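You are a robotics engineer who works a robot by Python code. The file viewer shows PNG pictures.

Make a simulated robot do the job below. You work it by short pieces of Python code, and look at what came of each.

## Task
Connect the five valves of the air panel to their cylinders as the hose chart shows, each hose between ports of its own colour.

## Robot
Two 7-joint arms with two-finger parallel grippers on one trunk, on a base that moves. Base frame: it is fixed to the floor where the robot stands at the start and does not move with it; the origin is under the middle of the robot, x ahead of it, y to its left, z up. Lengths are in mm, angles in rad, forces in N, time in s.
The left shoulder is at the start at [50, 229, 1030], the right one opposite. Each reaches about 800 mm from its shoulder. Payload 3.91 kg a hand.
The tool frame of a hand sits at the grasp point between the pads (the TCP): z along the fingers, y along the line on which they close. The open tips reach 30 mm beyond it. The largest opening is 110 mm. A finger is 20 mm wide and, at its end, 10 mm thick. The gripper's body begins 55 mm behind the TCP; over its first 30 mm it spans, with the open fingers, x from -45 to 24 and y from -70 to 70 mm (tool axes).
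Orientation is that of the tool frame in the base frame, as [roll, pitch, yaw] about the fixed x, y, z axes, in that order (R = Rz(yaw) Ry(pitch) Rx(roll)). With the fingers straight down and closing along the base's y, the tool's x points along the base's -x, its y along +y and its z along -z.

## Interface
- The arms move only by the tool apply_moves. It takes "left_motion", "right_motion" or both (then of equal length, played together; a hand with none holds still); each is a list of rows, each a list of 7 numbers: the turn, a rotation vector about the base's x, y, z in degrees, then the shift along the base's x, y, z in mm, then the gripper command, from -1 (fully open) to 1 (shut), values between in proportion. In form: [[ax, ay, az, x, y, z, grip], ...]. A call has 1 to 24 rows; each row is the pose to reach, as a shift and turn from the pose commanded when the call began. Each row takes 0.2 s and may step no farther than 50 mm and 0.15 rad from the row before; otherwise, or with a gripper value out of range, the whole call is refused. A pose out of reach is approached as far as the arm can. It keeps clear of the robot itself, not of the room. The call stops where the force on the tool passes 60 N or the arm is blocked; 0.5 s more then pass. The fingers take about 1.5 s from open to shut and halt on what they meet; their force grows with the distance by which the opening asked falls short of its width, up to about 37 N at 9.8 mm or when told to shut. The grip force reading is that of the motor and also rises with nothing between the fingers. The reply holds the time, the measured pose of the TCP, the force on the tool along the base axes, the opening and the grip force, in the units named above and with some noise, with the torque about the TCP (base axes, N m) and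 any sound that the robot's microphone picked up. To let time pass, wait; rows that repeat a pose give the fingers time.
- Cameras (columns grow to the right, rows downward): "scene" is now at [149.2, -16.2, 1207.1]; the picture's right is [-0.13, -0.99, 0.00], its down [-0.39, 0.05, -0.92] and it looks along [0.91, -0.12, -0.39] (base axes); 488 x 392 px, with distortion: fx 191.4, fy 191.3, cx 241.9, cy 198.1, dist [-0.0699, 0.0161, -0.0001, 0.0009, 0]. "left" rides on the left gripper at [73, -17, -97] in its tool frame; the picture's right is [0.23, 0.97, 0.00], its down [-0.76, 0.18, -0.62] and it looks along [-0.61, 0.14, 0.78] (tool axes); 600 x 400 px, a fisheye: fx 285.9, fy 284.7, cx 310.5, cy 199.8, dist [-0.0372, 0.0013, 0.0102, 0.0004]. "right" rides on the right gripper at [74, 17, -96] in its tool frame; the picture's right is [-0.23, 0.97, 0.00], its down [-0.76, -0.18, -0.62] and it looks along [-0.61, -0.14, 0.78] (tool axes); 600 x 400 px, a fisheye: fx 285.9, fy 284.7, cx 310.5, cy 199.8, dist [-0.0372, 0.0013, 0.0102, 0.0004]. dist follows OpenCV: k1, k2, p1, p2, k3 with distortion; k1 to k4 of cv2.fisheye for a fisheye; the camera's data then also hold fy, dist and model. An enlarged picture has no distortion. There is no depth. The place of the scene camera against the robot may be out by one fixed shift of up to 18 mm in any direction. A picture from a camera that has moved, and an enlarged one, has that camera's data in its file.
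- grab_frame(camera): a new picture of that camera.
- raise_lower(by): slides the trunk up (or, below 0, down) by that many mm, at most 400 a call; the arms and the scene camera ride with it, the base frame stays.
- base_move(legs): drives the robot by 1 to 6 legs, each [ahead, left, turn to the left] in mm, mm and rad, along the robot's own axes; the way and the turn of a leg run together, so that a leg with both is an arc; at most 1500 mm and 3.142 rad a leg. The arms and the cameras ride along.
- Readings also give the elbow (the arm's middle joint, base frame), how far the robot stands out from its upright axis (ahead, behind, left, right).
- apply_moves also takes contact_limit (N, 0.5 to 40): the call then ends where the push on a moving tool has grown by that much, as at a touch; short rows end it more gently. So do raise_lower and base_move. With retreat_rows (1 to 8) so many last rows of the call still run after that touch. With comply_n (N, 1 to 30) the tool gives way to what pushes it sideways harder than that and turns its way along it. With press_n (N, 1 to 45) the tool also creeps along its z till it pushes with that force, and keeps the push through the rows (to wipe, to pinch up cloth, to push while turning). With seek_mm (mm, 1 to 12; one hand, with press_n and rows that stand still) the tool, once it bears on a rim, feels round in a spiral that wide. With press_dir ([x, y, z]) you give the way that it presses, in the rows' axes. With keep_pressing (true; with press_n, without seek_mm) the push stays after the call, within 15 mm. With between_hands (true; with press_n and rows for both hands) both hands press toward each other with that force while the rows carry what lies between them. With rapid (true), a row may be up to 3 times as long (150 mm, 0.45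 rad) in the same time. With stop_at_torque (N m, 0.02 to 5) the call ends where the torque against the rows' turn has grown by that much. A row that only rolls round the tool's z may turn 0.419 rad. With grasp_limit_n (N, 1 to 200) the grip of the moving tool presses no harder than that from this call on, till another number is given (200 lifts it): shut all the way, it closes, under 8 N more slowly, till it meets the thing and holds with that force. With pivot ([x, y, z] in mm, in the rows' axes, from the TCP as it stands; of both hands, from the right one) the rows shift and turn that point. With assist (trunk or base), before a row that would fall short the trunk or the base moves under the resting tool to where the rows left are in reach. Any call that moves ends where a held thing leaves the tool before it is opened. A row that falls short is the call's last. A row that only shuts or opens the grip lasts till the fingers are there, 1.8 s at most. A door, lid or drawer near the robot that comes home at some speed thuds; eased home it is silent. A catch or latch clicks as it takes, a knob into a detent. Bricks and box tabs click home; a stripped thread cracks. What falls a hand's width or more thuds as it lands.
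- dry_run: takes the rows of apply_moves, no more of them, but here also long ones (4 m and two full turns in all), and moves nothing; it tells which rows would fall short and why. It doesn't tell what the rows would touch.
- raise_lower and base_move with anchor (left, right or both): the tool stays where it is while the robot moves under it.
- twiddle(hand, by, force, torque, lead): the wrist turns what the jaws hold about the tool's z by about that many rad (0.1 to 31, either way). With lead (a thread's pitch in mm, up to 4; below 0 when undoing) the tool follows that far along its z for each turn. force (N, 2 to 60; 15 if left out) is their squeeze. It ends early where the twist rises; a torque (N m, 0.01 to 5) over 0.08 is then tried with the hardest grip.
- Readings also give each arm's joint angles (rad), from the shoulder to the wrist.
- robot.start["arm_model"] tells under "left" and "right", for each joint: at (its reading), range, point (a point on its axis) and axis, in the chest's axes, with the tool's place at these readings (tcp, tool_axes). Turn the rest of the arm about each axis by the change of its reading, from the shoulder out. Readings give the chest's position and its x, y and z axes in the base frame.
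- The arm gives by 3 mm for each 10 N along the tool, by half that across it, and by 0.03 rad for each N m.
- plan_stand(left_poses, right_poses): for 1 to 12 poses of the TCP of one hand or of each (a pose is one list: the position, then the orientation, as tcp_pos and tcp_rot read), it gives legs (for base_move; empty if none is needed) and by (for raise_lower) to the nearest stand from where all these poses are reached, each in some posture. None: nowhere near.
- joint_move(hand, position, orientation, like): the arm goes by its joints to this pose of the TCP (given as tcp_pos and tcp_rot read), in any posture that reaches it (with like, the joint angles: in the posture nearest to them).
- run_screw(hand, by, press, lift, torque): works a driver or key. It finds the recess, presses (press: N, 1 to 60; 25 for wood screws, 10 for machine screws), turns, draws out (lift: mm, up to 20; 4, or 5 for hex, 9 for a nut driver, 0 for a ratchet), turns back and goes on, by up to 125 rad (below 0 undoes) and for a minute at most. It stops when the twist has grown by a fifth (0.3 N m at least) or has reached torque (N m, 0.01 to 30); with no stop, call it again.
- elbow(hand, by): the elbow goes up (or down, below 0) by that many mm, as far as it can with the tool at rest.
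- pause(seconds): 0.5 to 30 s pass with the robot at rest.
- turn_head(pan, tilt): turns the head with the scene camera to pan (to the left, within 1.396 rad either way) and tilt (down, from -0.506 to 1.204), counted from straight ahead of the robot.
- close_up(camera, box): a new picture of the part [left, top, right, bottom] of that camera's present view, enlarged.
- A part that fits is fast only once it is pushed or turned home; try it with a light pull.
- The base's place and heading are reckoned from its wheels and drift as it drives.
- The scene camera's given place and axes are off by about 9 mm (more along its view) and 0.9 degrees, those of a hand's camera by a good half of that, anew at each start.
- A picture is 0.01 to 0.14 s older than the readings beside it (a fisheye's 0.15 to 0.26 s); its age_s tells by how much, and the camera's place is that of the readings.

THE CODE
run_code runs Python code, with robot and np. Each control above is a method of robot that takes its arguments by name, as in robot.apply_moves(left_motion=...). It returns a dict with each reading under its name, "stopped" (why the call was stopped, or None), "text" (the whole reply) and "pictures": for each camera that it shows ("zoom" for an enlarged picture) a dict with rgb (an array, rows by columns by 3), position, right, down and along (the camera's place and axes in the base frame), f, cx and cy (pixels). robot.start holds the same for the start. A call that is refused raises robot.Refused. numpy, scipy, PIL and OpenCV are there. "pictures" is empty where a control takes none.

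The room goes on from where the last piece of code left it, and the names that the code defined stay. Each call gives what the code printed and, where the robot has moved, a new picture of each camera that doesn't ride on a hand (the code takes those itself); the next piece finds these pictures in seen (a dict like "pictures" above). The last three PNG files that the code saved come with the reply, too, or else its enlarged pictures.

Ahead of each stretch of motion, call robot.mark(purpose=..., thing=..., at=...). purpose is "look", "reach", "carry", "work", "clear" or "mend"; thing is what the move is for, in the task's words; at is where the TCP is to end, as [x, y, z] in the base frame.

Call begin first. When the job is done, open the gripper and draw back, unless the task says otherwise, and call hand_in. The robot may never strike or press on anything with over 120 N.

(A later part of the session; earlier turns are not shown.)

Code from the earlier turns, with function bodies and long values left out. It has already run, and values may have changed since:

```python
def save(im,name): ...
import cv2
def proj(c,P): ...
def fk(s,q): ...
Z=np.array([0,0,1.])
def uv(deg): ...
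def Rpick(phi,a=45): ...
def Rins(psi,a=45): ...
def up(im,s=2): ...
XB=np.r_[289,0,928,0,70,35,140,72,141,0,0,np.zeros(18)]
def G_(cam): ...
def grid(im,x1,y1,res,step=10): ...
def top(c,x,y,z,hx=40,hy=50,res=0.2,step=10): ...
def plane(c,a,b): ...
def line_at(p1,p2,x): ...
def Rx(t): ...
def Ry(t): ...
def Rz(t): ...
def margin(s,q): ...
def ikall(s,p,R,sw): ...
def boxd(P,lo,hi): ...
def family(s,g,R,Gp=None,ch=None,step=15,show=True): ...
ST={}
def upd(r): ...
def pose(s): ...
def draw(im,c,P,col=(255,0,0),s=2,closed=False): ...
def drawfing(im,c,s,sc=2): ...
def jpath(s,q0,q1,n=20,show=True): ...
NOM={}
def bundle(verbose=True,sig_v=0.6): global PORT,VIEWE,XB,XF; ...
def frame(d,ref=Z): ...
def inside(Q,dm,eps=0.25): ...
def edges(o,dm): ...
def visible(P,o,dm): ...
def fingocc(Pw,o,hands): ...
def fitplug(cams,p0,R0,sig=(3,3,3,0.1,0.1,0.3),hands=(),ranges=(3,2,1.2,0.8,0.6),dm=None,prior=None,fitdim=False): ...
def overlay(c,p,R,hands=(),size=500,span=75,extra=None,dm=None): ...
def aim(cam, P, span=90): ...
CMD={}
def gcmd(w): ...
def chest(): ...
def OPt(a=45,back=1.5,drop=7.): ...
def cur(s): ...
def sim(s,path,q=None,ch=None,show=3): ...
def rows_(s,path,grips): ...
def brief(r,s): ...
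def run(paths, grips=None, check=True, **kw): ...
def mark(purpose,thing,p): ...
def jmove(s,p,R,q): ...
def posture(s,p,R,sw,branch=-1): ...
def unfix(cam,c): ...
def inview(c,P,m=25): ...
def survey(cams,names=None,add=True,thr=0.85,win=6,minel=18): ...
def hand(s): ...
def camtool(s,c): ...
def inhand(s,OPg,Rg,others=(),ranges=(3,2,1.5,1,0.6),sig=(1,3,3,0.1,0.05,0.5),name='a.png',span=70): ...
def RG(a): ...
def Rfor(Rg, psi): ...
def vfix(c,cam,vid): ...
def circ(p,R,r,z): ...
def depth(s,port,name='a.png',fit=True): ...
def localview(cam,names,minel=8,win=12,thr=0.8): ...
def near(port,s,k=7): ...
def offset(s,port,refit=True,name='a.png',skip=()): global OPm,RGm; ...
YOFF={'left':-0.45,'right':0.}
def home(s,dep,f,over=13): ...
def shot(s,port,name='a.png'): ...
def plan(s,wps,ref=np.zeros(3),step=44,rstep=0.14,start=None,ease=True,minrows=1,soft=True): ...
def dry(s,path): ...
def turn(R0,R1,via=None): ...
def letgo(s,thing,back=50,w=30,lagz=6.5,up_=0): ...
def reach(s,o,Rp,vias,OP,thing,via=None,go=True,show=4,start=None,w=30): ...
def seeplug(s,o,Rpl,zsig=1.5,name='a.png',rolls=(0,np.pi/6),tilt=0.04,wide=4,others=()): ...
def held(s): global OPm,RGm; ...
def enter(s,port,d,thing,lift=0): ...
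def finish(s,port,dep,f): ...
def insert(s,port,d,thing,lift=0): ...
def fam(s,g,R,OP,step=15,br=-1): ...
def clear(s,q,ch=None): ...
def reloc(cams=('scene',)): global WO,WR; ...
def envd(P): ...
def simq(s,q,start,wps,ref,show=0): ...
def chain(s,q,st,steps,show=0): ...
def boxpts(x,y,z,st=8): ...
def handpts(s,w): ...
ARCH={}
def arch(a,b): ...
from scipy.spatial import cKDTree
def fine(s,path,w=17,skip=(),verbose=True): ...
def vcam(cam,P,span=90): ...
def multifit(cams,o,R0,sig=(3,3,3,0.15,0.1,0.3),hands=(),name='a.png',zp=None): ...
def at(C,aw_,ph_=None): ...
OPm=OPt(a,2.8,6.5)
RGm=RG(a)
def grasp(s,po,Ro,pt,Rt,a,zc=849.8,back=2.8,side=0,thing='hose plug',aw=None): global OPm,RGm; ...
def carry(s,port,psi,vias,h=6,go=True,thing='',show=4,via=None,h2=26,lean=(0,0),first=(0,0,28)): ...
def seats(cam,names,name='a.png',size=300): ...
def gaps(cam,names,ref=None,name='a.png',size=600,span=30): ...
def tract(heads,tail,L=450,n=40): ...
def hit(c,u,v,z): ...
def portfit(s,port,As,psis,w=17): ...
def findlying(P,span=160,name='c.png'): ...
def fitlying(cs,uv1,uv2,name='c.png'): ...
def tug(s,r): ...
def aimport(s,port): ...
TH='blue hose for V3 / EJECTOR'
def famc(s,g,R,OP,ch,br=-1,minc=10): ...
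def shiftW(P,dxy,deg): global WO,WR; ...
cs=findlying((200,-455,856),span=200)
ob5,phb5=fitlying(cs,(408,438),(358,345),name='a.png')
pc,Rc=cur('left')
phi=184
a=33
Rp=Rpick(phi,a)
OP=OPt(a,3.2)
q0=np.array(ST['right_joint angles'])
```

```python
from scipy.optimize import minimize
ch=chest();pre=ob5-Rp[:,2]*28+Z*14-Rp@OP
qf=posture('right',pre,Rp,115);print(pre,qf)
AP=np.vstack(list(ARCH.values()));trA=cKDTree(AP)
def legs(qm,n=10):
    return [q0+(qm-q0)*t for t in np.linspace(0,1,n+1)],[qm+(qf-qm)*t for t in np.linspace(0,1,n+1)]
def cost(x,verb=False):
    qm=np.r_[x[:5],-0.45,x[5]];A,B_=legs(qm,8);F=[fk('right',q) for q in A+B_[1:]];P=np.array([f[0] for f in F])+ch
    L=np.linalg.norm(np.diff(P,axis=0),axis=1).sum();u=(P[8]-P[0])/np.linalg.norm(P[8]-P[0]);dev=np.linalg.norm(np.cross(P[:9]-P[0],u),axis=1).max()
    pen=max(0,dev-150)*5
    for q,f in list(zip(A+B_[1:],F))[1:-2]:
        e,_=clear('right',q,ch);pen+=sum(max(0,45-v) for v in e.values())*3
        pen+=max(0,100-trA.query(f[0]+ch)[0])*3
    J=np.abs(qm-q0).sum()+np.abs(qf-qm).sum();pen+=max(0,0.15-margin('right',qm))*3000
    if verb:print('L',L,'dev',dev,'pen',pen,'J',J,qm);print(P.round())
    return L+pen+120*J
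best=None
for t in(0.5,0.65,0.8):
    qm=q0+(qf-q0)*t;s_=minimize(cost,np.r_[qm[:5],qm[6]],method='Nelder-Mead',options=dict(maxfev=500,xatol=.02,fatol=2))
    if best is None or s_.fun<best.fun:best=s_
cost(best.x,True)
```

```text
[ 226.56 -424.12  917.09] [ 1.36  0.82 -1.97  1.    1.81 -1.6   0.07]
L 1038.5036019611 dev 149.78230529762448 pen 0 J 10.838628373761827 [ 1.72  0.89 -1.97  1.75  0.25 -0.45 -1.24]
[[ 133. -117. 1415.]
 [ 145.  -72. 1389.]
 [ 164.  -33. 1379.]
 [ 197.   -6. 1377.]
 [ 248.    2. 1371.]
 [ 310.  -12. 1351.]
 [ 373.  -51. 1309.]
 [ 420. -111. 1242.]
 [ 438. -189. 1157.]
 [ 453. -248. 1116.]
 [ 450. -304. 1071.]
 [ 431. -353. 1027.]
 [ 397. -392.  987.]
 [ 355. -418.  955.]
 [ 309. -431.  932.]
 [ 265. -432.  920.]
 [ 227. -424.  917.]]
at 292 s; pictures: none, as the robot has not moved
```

```python
for qm in([1.9,0.88,-1.95,1.7,0.5,-0.6,-1.0],[1.85,0.9,-1.9,1.75,0.7,-0.6,-1.0],[1.9,0.9,-2.0,1.7,0.8,-0.75,-0.9]):
    qm=np.array(qm);pm,Rm=fk('right',qm)[:2];pm=pm+ch
    w_,dev=jpath('right',q0,qm,show=False);print(qm,pm.round(),Rm[:,2],w_,round(dev))
    T_=turn(Rm,Rp)
    pr_=plan('right',[(np.array([320,-370,1110.]),T_(.6)),(np.array([245,-420,985.]),T_(.95)),(pre,Rp)],start=(pm,Rm),rstep=.147)
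    sim('right',pr_,q=qm,show=3);fine('right',[(pm,Rm)]+pr_,30)
```

```text
[ 1.9   0.88 -1.95  1.7   0.5  -0.6  -1.  ] [ 463. -226. 1250.] [ 0.94  0.16 -0.29] {'table': 360, 'rail': 186, 'wall': 574, 'chart': 266, 'panel': 294, 'self': 98} 170
2 [ 430. -264. 1227.] [ 1.9   0.91 -1.93  1.82  0.57 -0.98 -0.82] [  49. -455. 1342.] 0.0
5 [ 393. -304. 1194.] [ 1.88  0.91 -1.92  1.85  0.72 -1.32 -0.61] [  52. -454. 1340.] 0.0
8 [ 357. -339. 1155.] [ 1.83  0.89 -1.9   1.79  0.91 -1.56 -0.4 ] [  58. -450. 1331.] 0.0
11 [ 322. -368. 1113.] [ 1.76  0.88 -1.88  1.66  1.12 -1.7  -0.22] [  62. -449. 1316.] 0.0
14 [ 289. -395. 1069.] [ 1.65  0.89 -1.85  1.48  1.33 -1.77 -0.06] [  62. -451. 1295.] 0.0
17 [ 257. -415. 1012.] [ 1.51  0.9  -1.83  1.26  1.55 -1.77  0.06] [  61. -452. 1265.] 0.0
20 [ 228. -424.  925.] [ 1.3   0.85 -1.82  1.02  1.7  -1.67  0.08] [  64. -441. 1220.] 0.0
22 [ 227. -424.  917.] [ 1.28  0.84 -1.82  1.    1.71 -1.66  0.08] [  64. -439. 1216.] 0.0
rows 23 clear {'table': 94, 'rail': 28, 'wall': 738, 'chart': 212, 'panel': 33, 'self': 129} err 0.1
   fine {'body-port': (14, 'RSy', 22), 'body-hose': (18, 'V4y', 21)}
[ 1.85  0.9  -1.9   1.75  0.7  -0.6  -1.  ] [ 442. -206. 1220.] [ 0.89  0.23 -0.4 ] {'table': 334, 'rail': 175, 'wall': 573, 'chart': 274, 'panel': 263, 'self': 98} 171
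2 [ 414. -253. 1205.] [ 1.87  0.94 -1.88  1.84  0.76 -0.94 -0.8 ] [  43. -461. 1335.] 0.0
5 [ 382. -301. 1178.] [ 1.88  0.95 -1.89  1.84  0.9  -1.26 -0.59] [  43. -462. 1336.] 0.0
8 [ 349. -342. 1143.] [ 1.84  0.93 -1.89  1.76  1.07 -1.49 -0.38] [  48. -459. 1331.] 0.0
11 [ 315. -374. 1104.] [ 1.78  0.92 -1.89  1.62  1.26 -1.64 -0.2 ] [  54. -456. 1318.] 0.0
14 [ 281. -401. 1057.] [ 1.67  0.91 -1.89  1.43  1.46 -1.72 -0.04] [  57. -455. 1296.] 0.0
17 [ 246. -420.  988.] [ 1.49  0.89 -1.89  1.17  1.68 -1.72  0.08] [  62. -450. 1259.] 0.0
20 [ 227. -424.  918.] [ 1.32  0.83 -1.89  1.    1.75 -1.63  0.08] [  67. -438. 1222.] 0.1
21 [ 227. -424.  917.] [ 1.32  0.83 -1.89  1.    1.76 -1.63  0.08] [  67. -438. 1222.] 0.0
rows 22 clear {'table': 94, 'rail': 27, 'wall': 734, 'chart': 212, 'panel': 33, 'self': 129} err 0.1
   fine {'body-port': (14, 'RSy', 21), 'body-hose': (18, 'V4y', 20)}
[ 1.9   0.9  -2.    1.7   0.8  -0.75 -0.9 ] [ 445. -264. 1189.] [ 0.85  0.02 -0.53] {'table': 315, 'rail': 182, 'wall': 573, 'chart': 266, 'panel': 243, 'self': 98} 192
2 [ 413. -294. 1182.] [ 1.94  0.89 -1.99  1.75  0.92 -1.08 -0.7 ] [  51. -452. 1350.] 0.0
5 [ 375. -327. 1159.] [ 1.93  0.87 -1.99  1.71  1.09 -1.37 -0.48] [  57. -446. 1351.] 0.0
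8 [ 337. -357. 1126.] [ 1.88  0.85 -1.99  1.61  1.28 -1.57 -0.28] [  63. -443. 1342.] 0.0
11 [ 298. -387. 1085.] [ 1.79  0.87 -1.99  1.46  1.48 -1.68 -0.1 ] [  64. -446. 1322.] 0.0
14 [ 259. -414. 1017.] [ 1.63  0.88 -2.    1.25  1.67 -1.7   0.04] [  65. -449. 1286.] 0.0
17 [ 228. -424.  925.] [ 1.39  0.83 -2.    1.02  1.82 -1.6   0.07] [  71. -437. 1235.] 0.0
19 [ 227. -424.  917.] [ 1.37  0.82 -2.    1.    1.82 -1.59  0.07] [  72. -435. 1230.] 0.0
rows 20 clear {'table': 94, 'rail': 27, 'wall': 756, 'chart': 212, 'panel': 33, 'self': 128} err 0.1
   fine {'body-port': (14, 'RSy', 19), 'body-hose': (18, 'V4y', 19)}
at 292 s; pictures: none, as the robot has not moved
```

```python
pc,Rc=cur('left');pk=np.array([365,135,1290.]);Rk=Rins(-25,69);T_=turn(Rc,Rk)
pp=plan('left',[(np.array([305,14,1055.]),T_(.15)),(np.array([285,38,1170.]),T_(.55)),(pk,Rk)],rstep=.147);sim('left',pp,show=0)
mark('clear',TH,pk);r=run({'left':pp},{'left':[gcmd(23)]*4+[-1.]})
TH='blue hose for V5 / GAUGE LIFT'
ch=chest();qm=np.array([1.88,0.89,-1.95,1.72,0.65,-0.65,-0.97]);pm,Rm=fk('right',qm)[:2];pm=pm+ch;print(pm,jpath('right',ST['right_joint angles'],qm,show=False))
mark('reach',TH,pre)
r=jmove('right',pm,Rm,qm)
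```

```text
rows 12 clear {'table': 143, 'rail': 458, 'wall': 114, 'chart': 251, 'panel': 76, 'self': 71} err 0.1
left t 294.4 tcp [ 363.4  132.9 1290.2] F [-0.2 -0.1  0.3] w 109.9 gf 0.0 q [ 1.9   0.55 -1.48  1.41  1.66 -1.54  0.46] el [ 114.  379. 1373.] ch [-196.8    7.8 1283.1] stop None
  >> left joints allow a turn about the tool's z of: [3.316, -2.443]
   err [-1.6 -2.1  0.2] [-0.28 -0.03 -0.08]
[ 452.   -229.45 1218.91] ({'table': 334, 'rail': 181, 'wall': 573, 'chart': 269, 'panel': 265, 'self': 98}, np.float64(176.90312757454333))
right t 298.3 tcp [ 452.9 -229.8 1218.2] F [-0.1 -0.3  0.3] w 110.1 gf 0.1 q [ 1.84  0.89 -1.89  1.71  0.67 -0.66 -1.02] el [  53. -451. 1332.] ch [-196.7    7.6 1283.3] stop None
   err [ 0.9 -0.3 -0.7] [0.03 0.24 0.08]
at 298 s; pictures: scene
```

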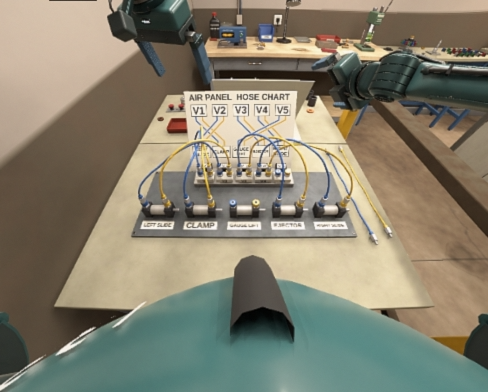

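```python
print(YOFF)
phi=182;Rp=Rpick(phi,33);pre=ob5+[0,-1,0]-Rp[:,2]*28+Z*14-Rp@OP
pc,Rc=cur('right');T_=turn(Rc,Rp)
pr_=plan('right',[(np.array([320,-370,1110.]),T_(.6)),(np.array([245,-422,985.]),T_(.95)),(pre,Rp)],rstep=.147)
sim('right',pr_+[(ob5-Rp@OP,Rp)],show=0);fine('right',pr_+[(ob5-Rp@OP,Rp)],30);dry('right',pr_+[(ob5-Rp@OP,Rp)])
mark('reach',TH,pre);r=run({'right':pr_},{'right':gcmd(30)})
po,Ro,pt,Rt=seeplug('right',ob5,frame(uv(184)),zsig=2)
save(robot.grab_frame(camera='right')['pictures']['right']['rgb'],'b.png')
```

```text
{'left': -0.3, 'right': 0.0}
rows 23 clear {'table': 56, 'rail': 23, 'wall': 746, 'chart': 209, 'panel': 14, 'self': 127} err 0.1
   fine {'body-port': (13, 'RSy', 22), 'body-block': (23, '', 22), 'body-hose': (21, 'V4y', 22)}
DRY every row is in reach
right t 303.1 tcp [ 227.9 -426.5  917.4] F [-0.3  0.7 -1.1] w 30.7 gf 0.0 q [ 1.29  0.83 -1.83  0.97  1.73 -1.66  0.09] el [  65. -438. 1216.] ch [-196.9    8.7 1279.8] stop None
  >> right joints allow a turn about the tool's z of: [2.967, -2.967]
   err [1.2 0.1 0.3] [-0.12 -0.06 -0.03]
  cost 0.044 [121] [ 180.82 -423.44  857.25] phi -176.6 dz 0.007 roll -2
at 303 s; pictures: scene, a.png, b.png
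```

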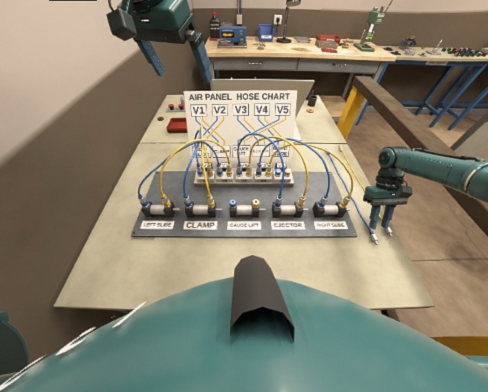

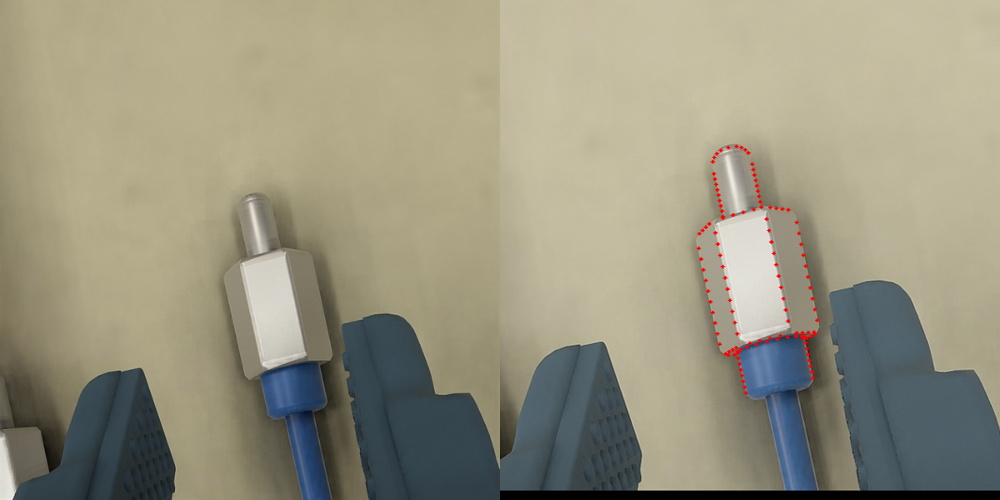

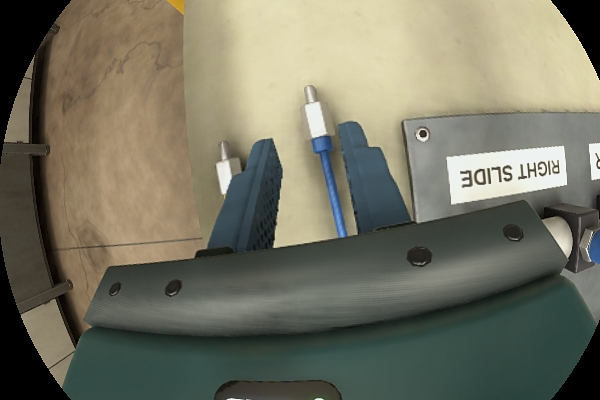

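```python
def toolplane(s,yv,res=0.08,xr=(-16,16),zr=(-10,36)):
    p,R=pose(s);c=aim(s,p+R@[0,yv,12],60);pt,Rt=camtool(s,c)
    xs=np.arange(xr[0],xr[1],res);zs=np.arange(zr[1],zr[0],-res);A,B=np.meshgrid(xs,zs);Q=pt+np.stack([A,np.full_like(A,yv),B],-1).reshape(-1,3)@Rt.T
    U=proj(c,Q).reshape(*A.shape,2).astype(np.float32);im=cv2.remap(c['rgb'],U[...,0],U[...,1],cv2.INTER_CUBIC);im=(255*(im/255.)**0.6).astype(np.uint8)
    for x in(-10,0,10):j=int((x-xr[0])/res);im[::6,j]=(255,0,0)
    for z in(0,10,20,30):i=int((zr[1]-z)/res);im[i,::6]=(255,0,0)
    return im
wl,wr=ST['left_gripper_width'],ST['right_gripper_width'];print(wl,wr)
save(np.hstack([toolplane('left',wl/2),toolplane('left',-wl/2),toolplane('right',-wr/2)]),'a.png')
def toolview(s,zv=25,res=0.1):
    p,R=pose(s);c=aim(s,p+R@[5,0,20],80);pt,Rt=camtool(s,c)
    ys=np.arange(-40,40,res);zs=np.arange(40,-20,-res);A,B=np.meshgrid(ys,zs);Q=pt+np.stack([np.full_like(A,10),A,B],-1).reshape(-1,3)@Rt.T
    U=proj(c,Q).reshape(*A.shape,2).astype(np.float32);im=cv2.remap(c['rgb'],U[...,0],U[...,1],cv2.INTER_CUBIC);w=ST[s+'_gripper_width']
    for y in(-w/2-10,-w/2,0,w/2,w/2+10):
        j=int((y+40)/res)
        if 0<=j<im.shape[1]:im[::6,j]=(255,0,0)
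    for z in(0,10,20,30):i=int((40-z)/res);im[i,::6]=(255,0,0)
    return im
save(toolview('right'),'b.png');print(XB[11:].round(4),NOM)
```

```text
109.9 30.7
[-4.92 -2.27 -7.83 -0.    0.01  0.   -7.18 -4.1   5.82  0.    0.    0.   -0.5   6.89  6.66  0.01  0.01  0.  ] {'left': (array([ 73., -17., -97.]), array([[ 0.23, -0.76, -0.61],
       [ 0.97,  0.18,  0.14],
       [ 0.  , -0.62,  0.78]])), 'right': (array([ 74.,  17., -96.]), array([[-0.23, -0.76, -0.61],
       [ 0.97, -0.18, -0.14],
       [-0.  , -0.62,  0.78]]))}
at 303 s; pictures: a.png, b.png
```

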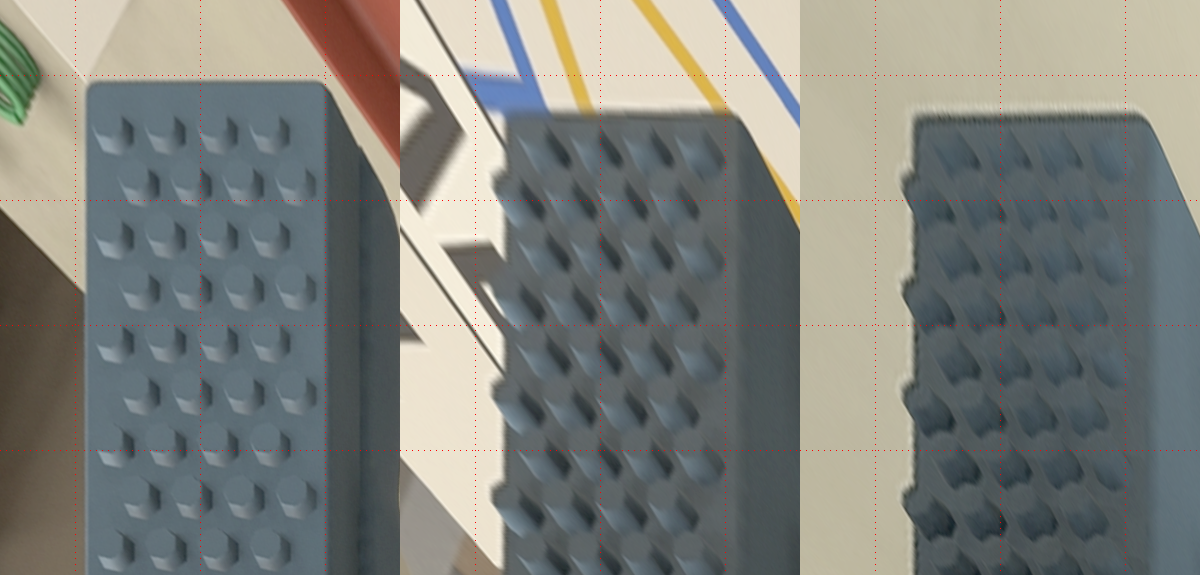

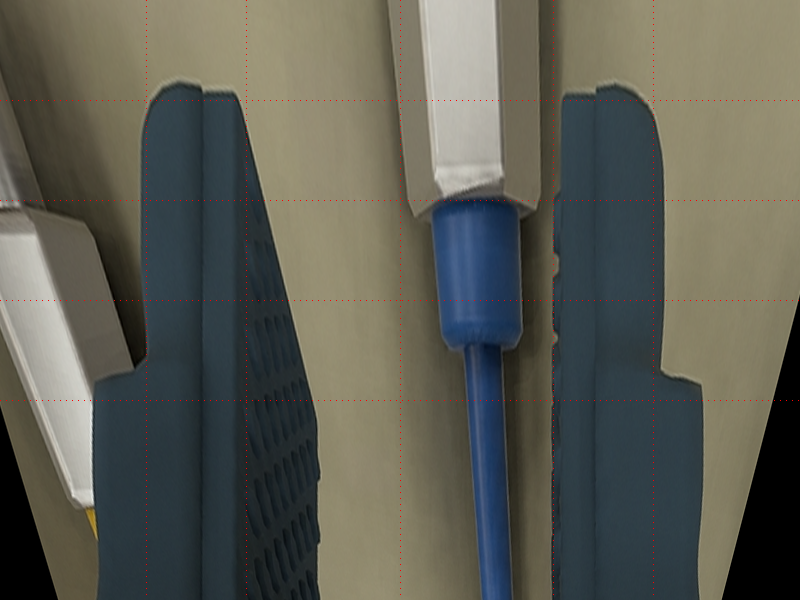

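```python
YOFF['right']=0.3
r=grasp('right',po,Ro,pt,Rt,33,back=3.5,side=1,zc=850.3,thing=TH)
```

```text
shift [-18.81   3.17 -37.5 ] turn [-0.03  0.18  1.36]
right t 304.4 tcp [ 210.3 -424.   880.6] F [-0.3  0.1  3.3] w 30.7 gf 0.1 q [ 1.22  0.83 -1.83  0.98  1.71 -1.59  0.09] el [  57. -439. 1199.] ch [-197.1    8.9 1279.9] stop None
  >> right joints allow a turn about the tool's z of: [2.967, -2.967]
   err [ 2.5 -0.5  1. ] [ 0.04  0.17 -0.05]
right t 305.6 tcp [ 210.6 -423.7  880.5] F [0.  0.2 2.7] w 17.1 gf 37.0 q [ 1.22  0.83 -1.83  0.98  1.71 -1.59  0.08] el [  59. -438. 1197.] ch [-197.     9.  1279.8] stop None
  >> right joints allow a turn about the tool's z of: [2.967, -2.967]
   err [ 2.8 -0.2  0.3] [ 0.04  0.17 -0.05]
  held [10.55 -0.06 34.95] [0.84 0.   0.54] cost 0.051 axis over corner 7.0
at 306 s; pictures: scene, a.png
```

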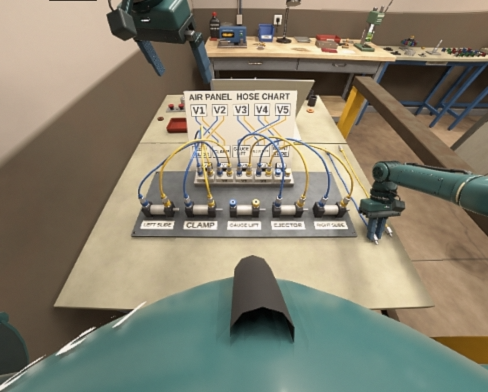

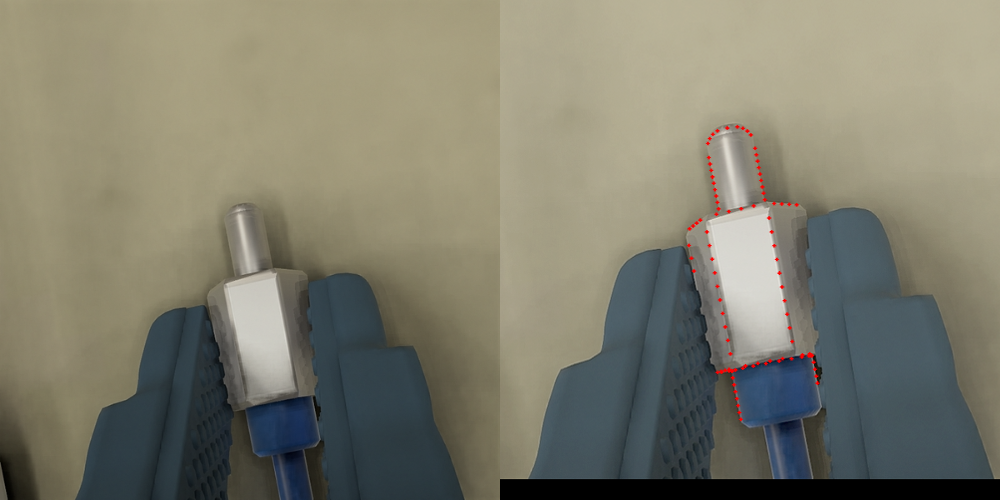

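```python
s='right';pc,Rc=cur(s);o1=pc+Rc@OPm
pa=plan(s,[(o1+[-8,0,28],Rc),(np.array([120,-418,940.]),Rc)],OPm,rstep=.147);q1=sim(s,pa,show=3)
DX=np.array([25,0,0.]);ch2=chest()+DX
vs=[((125,-280,985),.15),((135,-130,995),.45),((185,-30,995),.78),((250,20,1000),.97)]
psi=25;Ri=Rfor(RGm,psi);T_=turn(Rc,Ri)
pb=plan(s,[(np.array(p,float),T_(t)) for p,t in vs],OPm,start=pa[-1],rstep=.147);q2=sim(s,pb,q=q1,show=3)
hov=PORT['GLb']+Z*20
pcc=plan(s,[(hov+Z*26,Ri),(hov,Ri)],OPm,start=(pb[-1][0]+DX,pb[-1][1]),rstep=.147);q3=sim(s,pcc+[(pcc[-1][0]-Z*25,Ri)],q=q2,show=9,ch=ch2);fine(s,[(pb[-1][0]+DX,pb[-1][1])]+pcc+[(pcc[-1][0]-Z*20,Ri)],17,skip=('GLb',))
print('pick2');o2=np.array([120,-275,856.]);Rp2=Rpick(236,35);OP2=OPt(35,3.2);st=(pcc[-1][0]-Z*20-Ri[:,2]*40,Ri);T2=turn(Ri,Rp2)
p2=plan(s,[(np.array(p,float),T2(t)) for p,t in[((222,10,1000),.12),((175,-45,1020),.45),((150,-175,965),.88)]]+[(o2,Rp2)],OP2,start=st,rstep=.147);q4=sim(s,p2,q=q3,ch=ch2,show=4);fine(s,p2,30)
print('over');R5=Rins(85,35);T3=turn(Rp2,R5);hv=PORT['V5b']+Z*20
p3=plan(s,[(np.array(p,float),T3(t)) for p,t in[((125,-270,890),.03),((170,-230,1060),.35),((260,-190,1165),.6),((380,-175,1170),.85),((445,-160,1090),.97),((440,-135,985),1)]]+[(hv,R5)],OP2,start=p2[-1],rstep=.147);q5=sim(s,p3+[(p3[-1][0]-Z*25,R5)],q=q4,ch=ch2,show=3);_=fine(s,p3+[(p3[-1][0]-Z*20,R5)],17,skip=('V5b',))
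```

```text
2 [ 167. -419.  950.] [ 1.36  1.09 -1.82  1.41  1.69 -1.68  0.26] [  10. -485. 1241.] 0.0
5 [ 148. -416.  963.] [ 1.38  1.16 -1.82  1.53  1.69 -1.7   0.31] [  -8. -496. 1248.] 0.0
rows 6 clear {'table': 75, 'rail': 27, 'wall': 838, 'chart': 225, 'panel': 25, 'self': 133} err 0.0
2 [ 147. -318. 1005.] [ 1.45  1.15 -1.75  1.87  1.7  -1.63  0.61] [  -5. -495. 1259.] 0.0
5 [ 143. -196. 1026.] [ 1.48  1.01 -1.7   2.18  1.52 -1.42  1.  ] [  33. -473. 1261.] 0.0
8 [ 146.  -94. 1031.] [ 1.45  0.77 -1.73  2.36  1.04 -1.33  1.4 ] [  87. -422. 1248.] 0.0
11 [ 182.  -25. 1029.] [ 1.36  0.57 -1.81  2.32  0.47 -1.34  1.57] [ 118. -370. 1217.] 0.0
14 [ 229.   10. 1029.] [ 1.31  0.48 -1.84  2.17  0.19 -1.27  1.59] [ 126. -346. 1203.] 0.1
15 [ 230.   11. 1029.] [ 1.31  0.48 -1.84  2.17  0.18 -1.26  1.59] [ 126. -346. 1203.] 0.0
rows 16 clear {'table': 152, 'rail': 51, 'wall': 508, 'chart': 315, 'panel': 106, 'self': 62} err 0.1
5 [273.  25. 947.] [ 1.15  0.4  -1.93  1.92 -0.07 -1.13  1.68] [ 143. -324. 1155.] 0.0
rows 6 clear {'table': 64, 'rail': 131, 'wall': 495, 'chart': 291, 'panel': 47, 'self': 84} err 0.0
   fine {}
pick2
3 [ 184.  -14. 1050.] [ 1.48  0.48 -1.76  2.33  0.78 -1.4   1.34] [ 160. -347. 1249.] 0.0
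7 [ 169.  -79. 1045.] [ 1.59  0.54 -1.75  2.17  1.41 -1.5   0.87] [ 154. -362. 1281.] 0.0
11 [ 157. -182.  969.] [ 1.49  0.6  -1.96  1.96  1.52 -1.64  0.46] [ 143. -380. 1251.] 0.0
15 [ 136. -251.  880.] [ 1.34  0.65 -2.12  1.82  1.37 -1.55  0.31] [ 126. -394. 1211.] 0.1
16 [ 136. -251.  879.] [ 1.34  0.65 -2.12  1.82  1.37 -1.55  0.31] [ 126. -394. 1211.] 0.0
rows 17 clear {'table': 53, 'rail': 96, 'wall': 510, 'chart': 298, 'panel': 46, 'self': 50} err 0.1
   fine {}
over
2 [ 152. -238.  990.] [ 1.58  0.87 -1.98  2.11  1.49 -1.57  0.19] [  91. -446. 1274.] 0.0
5 [ 186. -216. 1114.] [ 1.79  1.05 -1.74  2.15  1.77 -1.54 -0.08] [  46. -479. 1314.] 0.0
8 [ 268. -193. 1202.] [ 1.82  1.   -1.57  1.83  2.   -1.46 -0.42] [  57. -470. 1326.] 0.0
11 [ 391. -190. 1200.] [ 1.62  0.82 -1.46  1.28  2.21 -1.32 -0.98] [ 104. -433. 1293.] 0.1
14 [ 442. -175. 1090.] [ 1.36  0.63 -1.4   0.91  2.32 -1.24 -1.4 ] [ 135. -386. 1228.] 0.0
17 [ 436. -154.  981.] [ 1.17  0.51 -1.38  0.74  2.35 -1.17 -1.62] [ 137. -355. 1173.] 0.0
20 [ 435. -153.  948.] [ 1.12  0.44 -1.37  0.61  2.36 -1.18 -1.71] [ 140. -335. 1158.] 0.0
rows 21 clear {'table': 70, 'rail': 100, 'wall': 668, 'chart': 73, 'panel': 49, 'self': 89} err 0.1
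   fine {'fing-port': (15, 'V5y', 20), 'fing-block': (13, '', 20), 'fing-hose': (8, 'V4y', 15), 'body-hose': (-2, 'V4y', 15)}
at 306 s; pictures: none, as the robot has not moved
```

```python
X0=chest()[0];B=258
mark('carry',TH,pa[-1][0]-[B,0,0])
r=run({s:pa})
r=upd(robot.base_move(legs=[[-B,0,0]]));CMD.clear();brief(r,s)
c=aim('scene',np.array([250,-380,856.]),600);save(up(c['rgb'],2),'b.png')
```

```text
right t 307.1 tcp [ 148.8 -414.9  962.6] F [ 0.9  0.6 -1.3] w 17.1 gf 36.5 q [ 1.39  1.14 -1.83  1.52  1.7  -1.69  0.31] el [  -6. -494. 1247.] ch [-196.7    7.  1280.1] stop None
  >> right joints allow a turn about the tool's z of: [2.618, -3.316]
   err [ 0.9  1.4 -0.9] [-0.06  0.05 -0.1 ]
right t 309.4 tcp [-117.4 -414.3  963.7] F [ 1.2  0.5 -0.1] w 17.1 gf 36.9 q [ 1.39  1.14 -1.83  1.52  1.69 -1.69  0.31] el [-271. -497. 1248.] ch [-463.2    9.4 1279.4] stop None
at 309 s; pictures: scene, b.png
```

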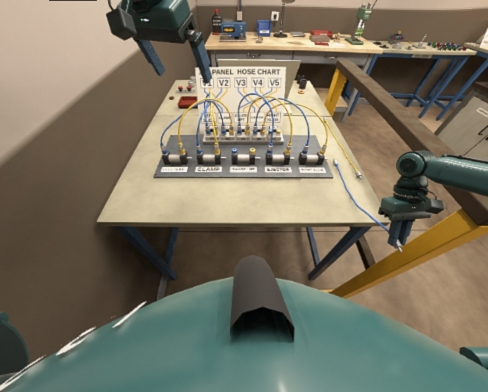

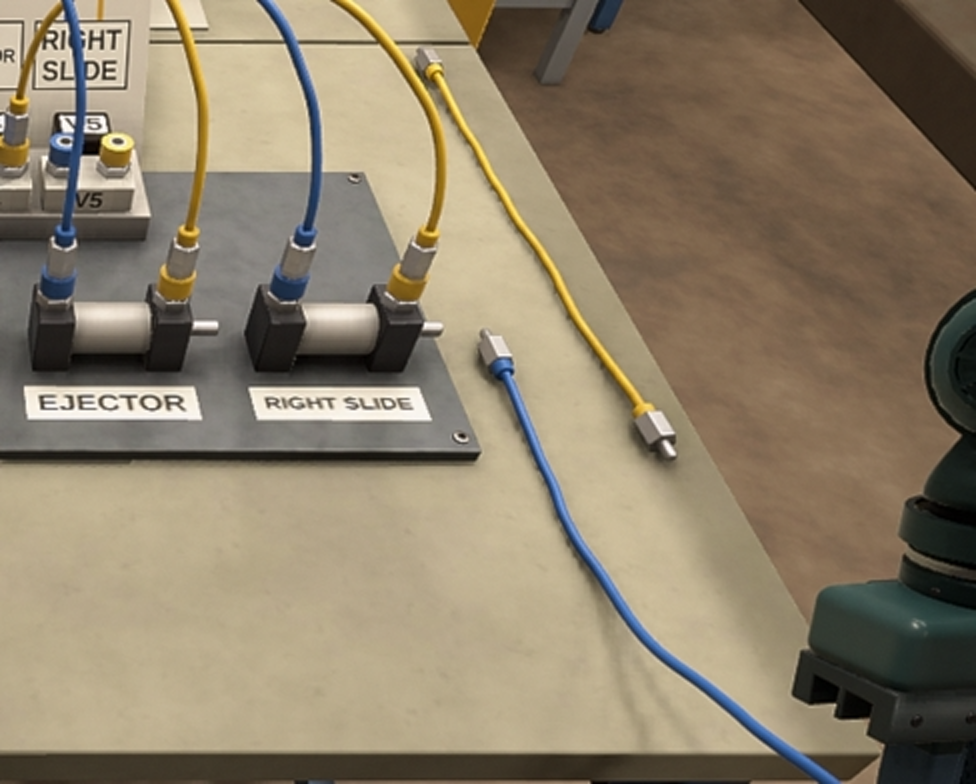

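```python
Bd=np.array([X0-chest()[0],0,0]);print(Bd)
vs=[((130,-280,985),.15),((145,-130,995),.45),((200,-30,995),.78),((258,22,1000),.97)]
pc,Rc=cur(s);T_=turn(Rc,Ri)
pb=plan(s,[(np.array(p,float)-Bd,T_(t)) for p,t in vs],OPm,rstep=.147);q2=sim(s,pb,show=0)
FW=Bd[0]+22
mark('carry',TH,pb[-1][0]+[FW,0,0])
r=run({s:pb})
c=aim('scene',np.array([150,-150,856.]),800);save(up(c['rgb'],2),'b.png')
r=upd(robot.base_move(legs=[[float(FW),0,0]]));CMD.clear();brief(r,s)
out=survey(['scene','left','right'],add=False,win=12)
for c in out:print(c,[(n,(q-PORT[n]).round(1)) for n,q,_ in out[c]])
```

```text
[266.17   0.     0.  ]
rows 16 clear {'table': 162, 'rail': 53, 'wall': 506, 'chart': 554, 'panel': 306, 'self': 77} err 0.1
right t 312.8 tcp [ -28.7   11.4 1027.1] F [ 0.1 -0.1  0.3] w 17.1 gf 36.7 q [ 1.3   0.47 -1.81  2.14  0.2  -1.25  1.55] el [-144. -347. 1196.] ch [-462.2   10.7 1278.3] stop None
  >> right joints allow a turn about the tool's z of: [2.618, -5.585]
   err [-0.3 -1.2 -1.9] [-0.27  0.01 -0.05]
right t 314.9 tcp [ 256.9    7.  1026.6] F [-0.2  0.4 -0.2] w 17.1 gf 36.5 q [ 1.3   0.47 -1.81  2.14  0.2  -1.25  1.55] el [ 141. -351. 1196.] ch [-177.7    5.6 1278.4] stop None
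scene 2 mean off [-3.11 -4.35  0.  ]
left 3 mean off [-4.92 -4.17  0.  ]
right 4 mean off [-1.37 -4.85  0.  ]
scene [('V5b', array([-3.1, -4.3,  0. ])), ('V5y', array([-3.2, -4.4,  0. ]))]
left [('V5b', array([-6.5, -4.1,  0. ])), ('V5y', array([-6.6, -4.2,  0. ])), ('GLb', array([-1.7, -4.2,  0. ]))]
right [('V5b', array([-1.4, -5.5,  0. ])), ('V5y', array([-1.6, -5.6,  0. ])), ('GLb', array([-1. , -3.9,  0. ])), ('GLy', array([-1.5, -4.4,  0. ]))]
at 316 s; pictures: scene, b.png, ports.png
```

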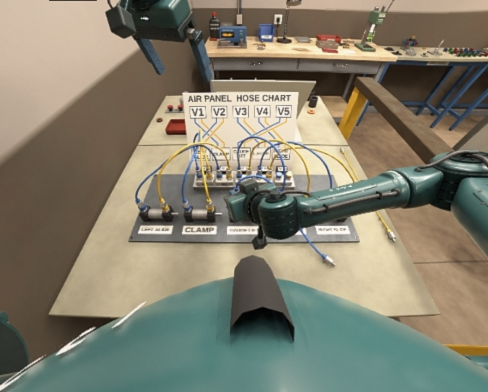

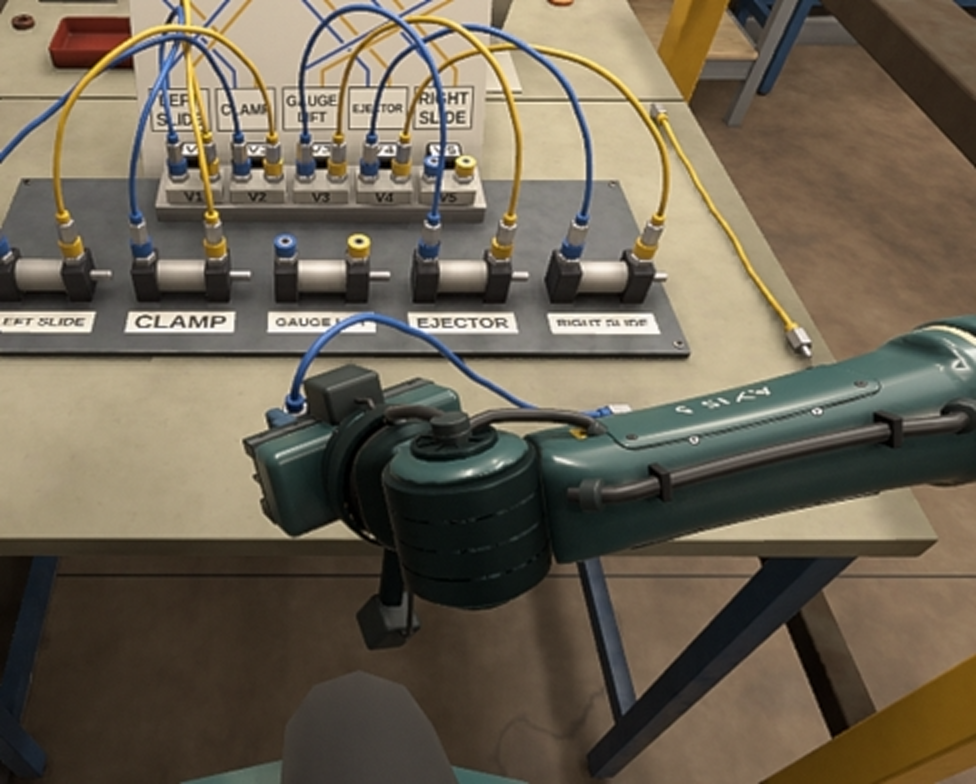

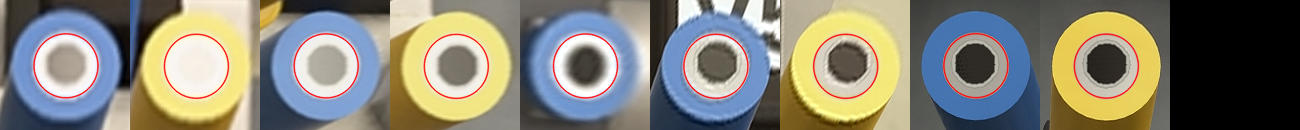

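```python
shiftW(PORT['GLb'],[-1.5,-4.0],-0.25)
hov=PORT['GLb']+Z*(13+7)
pcc=plan(s,[(hov+[-2,-2,30],Ri),(hov+Z*12,Ri),(hov,Ri)],OPm,rstep=.147,step=30);sim(s,pcc,show=0);fine(s,pcc+[(pcc[-1][0]-Z*20,Ri)],17,skip=('GLb',))
mark('carry',TH,pcc[-1][0]);r=run({s:pcc})
d=aimport(s,'GLb')
```

```text
rows 5 clear {'table': 89, 'rail': 128, 'wall': 495, 'chart': 302, 'panel': 69, 'self': 87} err 0.0
   fine {}
right t 316.9 tcp [269.8  27.1 974.4] F [-0.5  0.3  0.5] w 17.1 gf 37.3 q [ 1.18  0.41 -1.87  1.97 -0.   -1.17  1.62] el [ 138. -327. 1162.] ch [-177.9    6.9 1278.4] stop None
  >> right joints allow a turn about the tool's z of: [2.618, -5.411]
   err [-3.3  2.2  1.9] [ 0.02 -0.32 -0.05]
right 2 mean off [-7.35 -0.15  0.  ]
  view ['GLb', 'GLy'] [ 0.08 -0.16  2.6 ] [-0.06 -0.03  0.02] res 0.5
(waited)
right 3 mean off [ 0.49 -0.14  0.  ]
  view ['GLb', 'GLy', 'V5b'] [-0.55  0.32  0.02] [-0.05  0.01 -0.01] res 0.5
  in hand [11.03  0.06 34.11] [0.84 0.01 0.54] cost 0.053
  tip - port [-3.49  1.27  9.46] dir [-0.  0. -1.]
at 317 s; pictures: scene, ports.png, a.png
```

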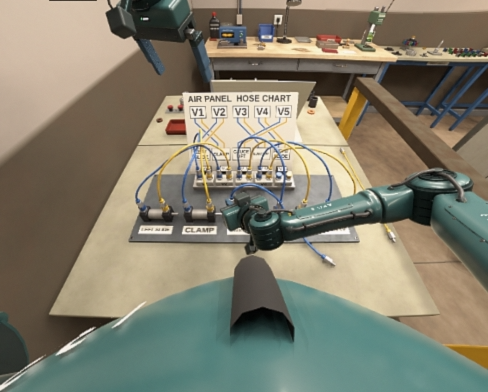

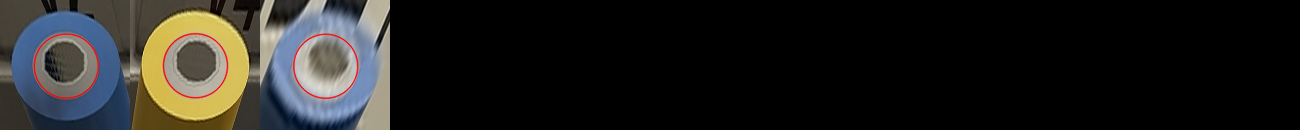

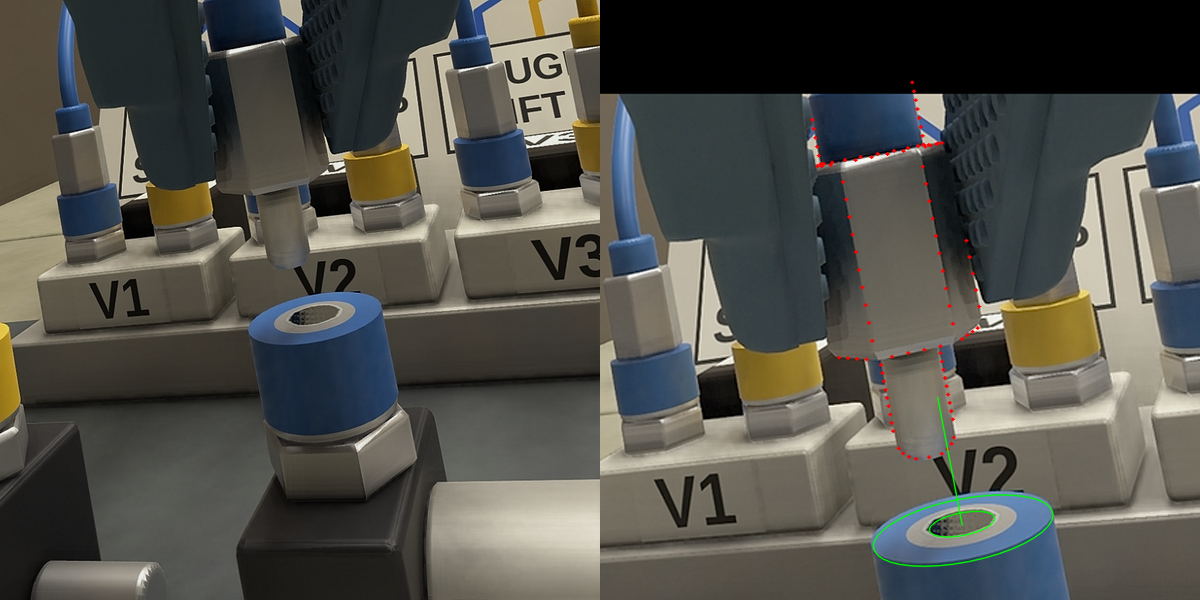

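```python
def nudge(s,d,gap=4,k=0.9):
    pc,Rc=cur(s);dv=np.array([-d[0]*k,-d[1]*k,-(d[2]-gap)]);mark('carry',TH,pc+dv)
    return run({s:[(pc+dv*[.7,.7,.4],Rc),(pc+dv*[1,1,.9],Rc),(pc+dv,Rc)]},check=False)
r=nudge(s,d)
d=offset(s,'GLb')
```

```text
right t 318.3 tcp [272.9  25.8 970.6] F [-0.5  0.4 -0.8] w 17.1 gf 37.4 q [ 1.17  0.41 -1.87  1.95 -0.01 -1.15  1.62] el [ 139. -329. 1159.] ch [-177.9    6.9 1278.4] stop None
  >> right joints allow a turn about the tool's z of: [2.618, -5.411]
   err [-3.3  2.1  3.6] [ 0.02 -0.32 -0.05]
right 2 mean off [-4.45 -1.79  0.  ]
  view ['GLb', 'GLy'] [1.89 1.62 0.77] [-0.03 -0.03  0.04] res 0.4
  in hand [11.19  0.02 34.  ] [0.85 0.   0.52] cost 0.055
  tip - port [ 0.39 -0.15  4.76] dir [-0.02 -0.01 -1.  ]
at 318 s; pictures: scene, ports.png, a.png
```

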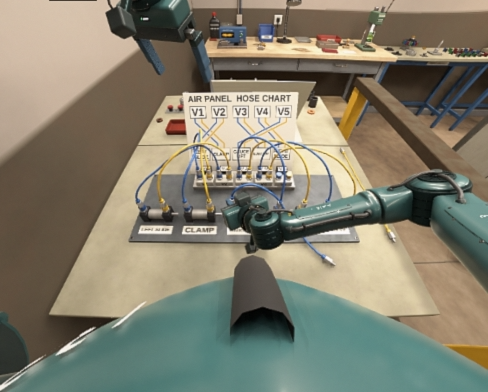

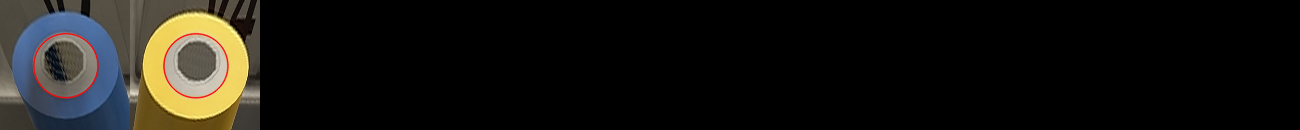

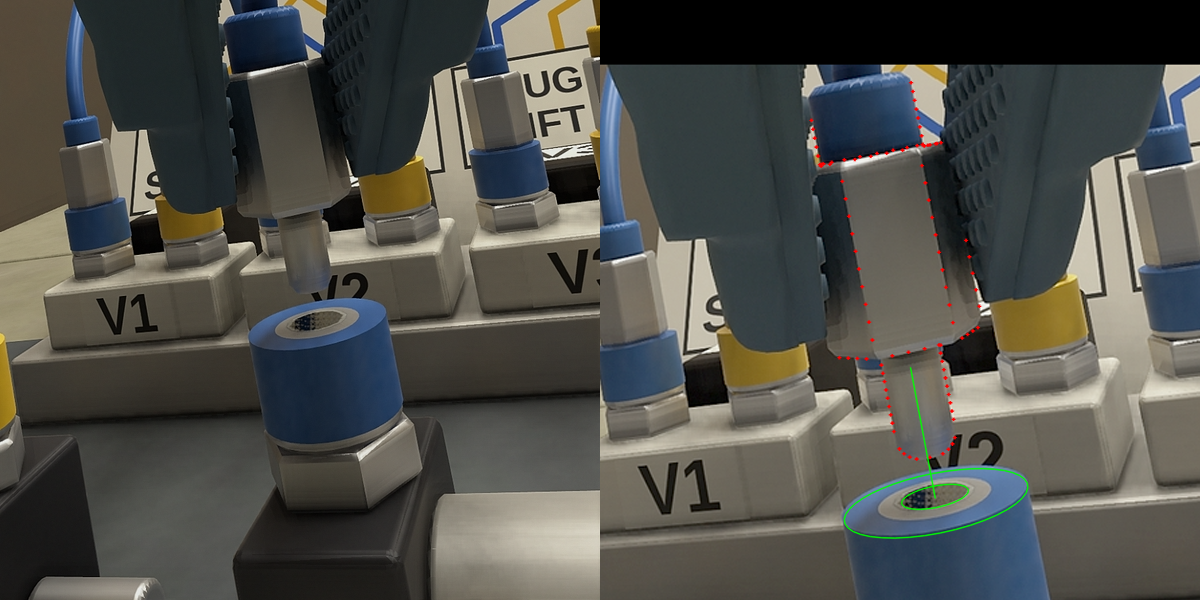

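```python
d=insert(s,'GLb',np.array([0,0,5.0]),TH)
cs=findlying((130,-270,856))
```

```text
right t 319.5 tcp [272.3  25.9 960.1] F [-2.6 -0.9  6.3] w 17.1 gf 36.8 q [ 1.15  0.41 -1.87  1.93 -0.04 -1.13  1.62] el [ 134. -328. 1155.] ch [-179.5    6.7 1278.2] stop None
  >> right joints allow a turn about the tool's z of: [2.618, -5.411]
   err [-0.7  0.1  0. ] [ 0.1  -0.14 -0.12]
entered 3.9 F [-2.6 -0.9  6.3]
right t 321.0 tcp [272.3  24.8 952.1] F [-5.2 -5.2 25.6] w 17.0 gf 37.5 q [ 1.12  0.4  -1.89  1.9  -0.11 -1.12  1.66] el [ 131. -326. 1147.] ch [-179.5    7.5 1277.7] stop None
  >> right joints allow a turn about the tool's z of: [2.618, -5.411]
  >> heard: snap
   err [-0.6 -0.9 11.9] [ 0.76 -1.54  0.16]
right t 321.7 tcp [272.4  26.1 950.9] F [-0.1  2.4 -0.7] w 17.0 gf 36.9 q [ 1.13  0.41 -1.88  1.91 -0.06 -1.12  1.64] el [ 135. -328. 1150.] ch [-178.     6.6 1277.7] stop None
  >> right joints allow a turn about the tool's z of: [2.618, -5.411]
   err [-0.5  0.4 -2.1] [ 0.22 -0.09  0.02]
SEATED GLb
at 322 s; pictures: scene, a.png, c.png
```

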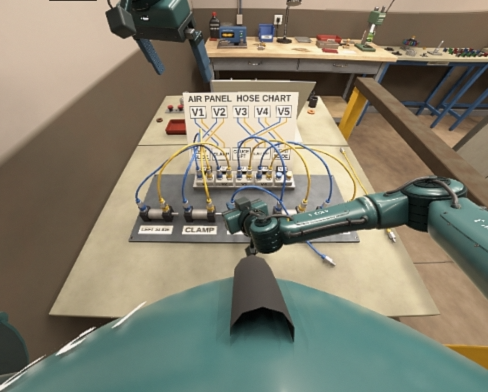

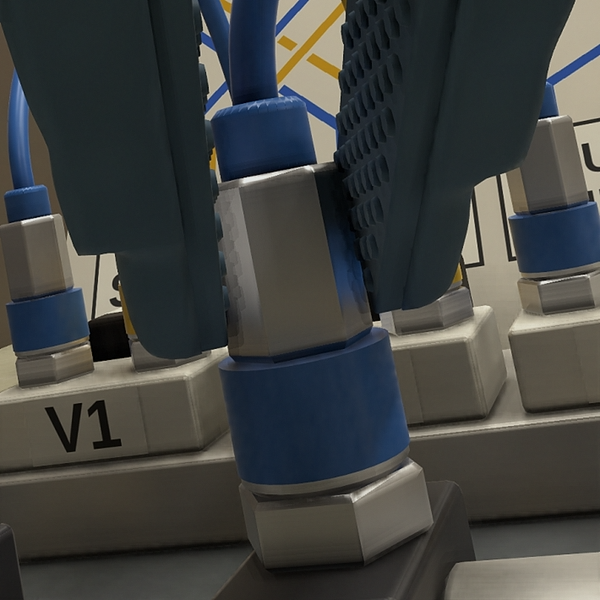

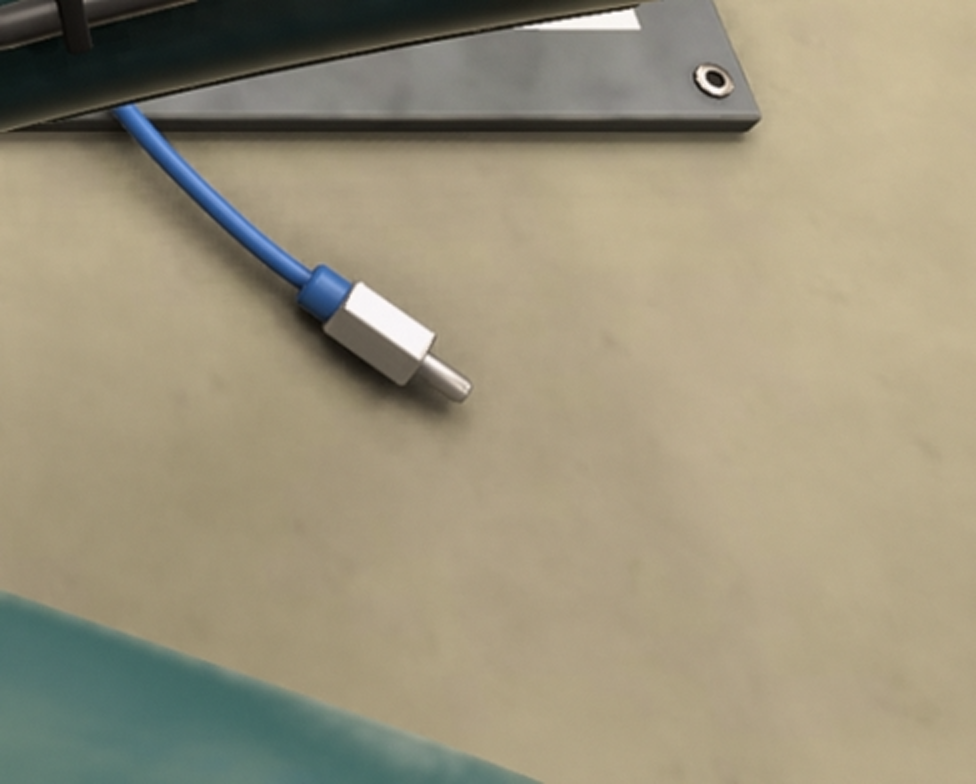

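```python
o,phi=fitlying(cs,(422,358),(318,288))
def archview(cam,P,span,name,scale=2,flip=False):
    c=aim(cam,np.array(P,float),span);im=cv2.resize(c['rgb'],None,fx=scale,fy=scale,interpolation=cv2.INTER_CUBIC)
    for n,A in ARCH.items():
        for u in proj(c,A[::2]):cv2.circle(im,(int(u[0]*scale),int(u[1]*scale)),2,(255,0,0),-1)
    save(im[::-1,::-1].copy() if flip else im,name)
archview('left',(370,-130,1020),420,'a.png',1.6,True);archview('scene',(370,-130,1020),420,'b.png')
```

```text
cost 0.0603 [137] [ 135.9  -257.5   855.73] phi -133.2 dz -0.002
at 322 s; pictures: c.png, a.png, b.png
```

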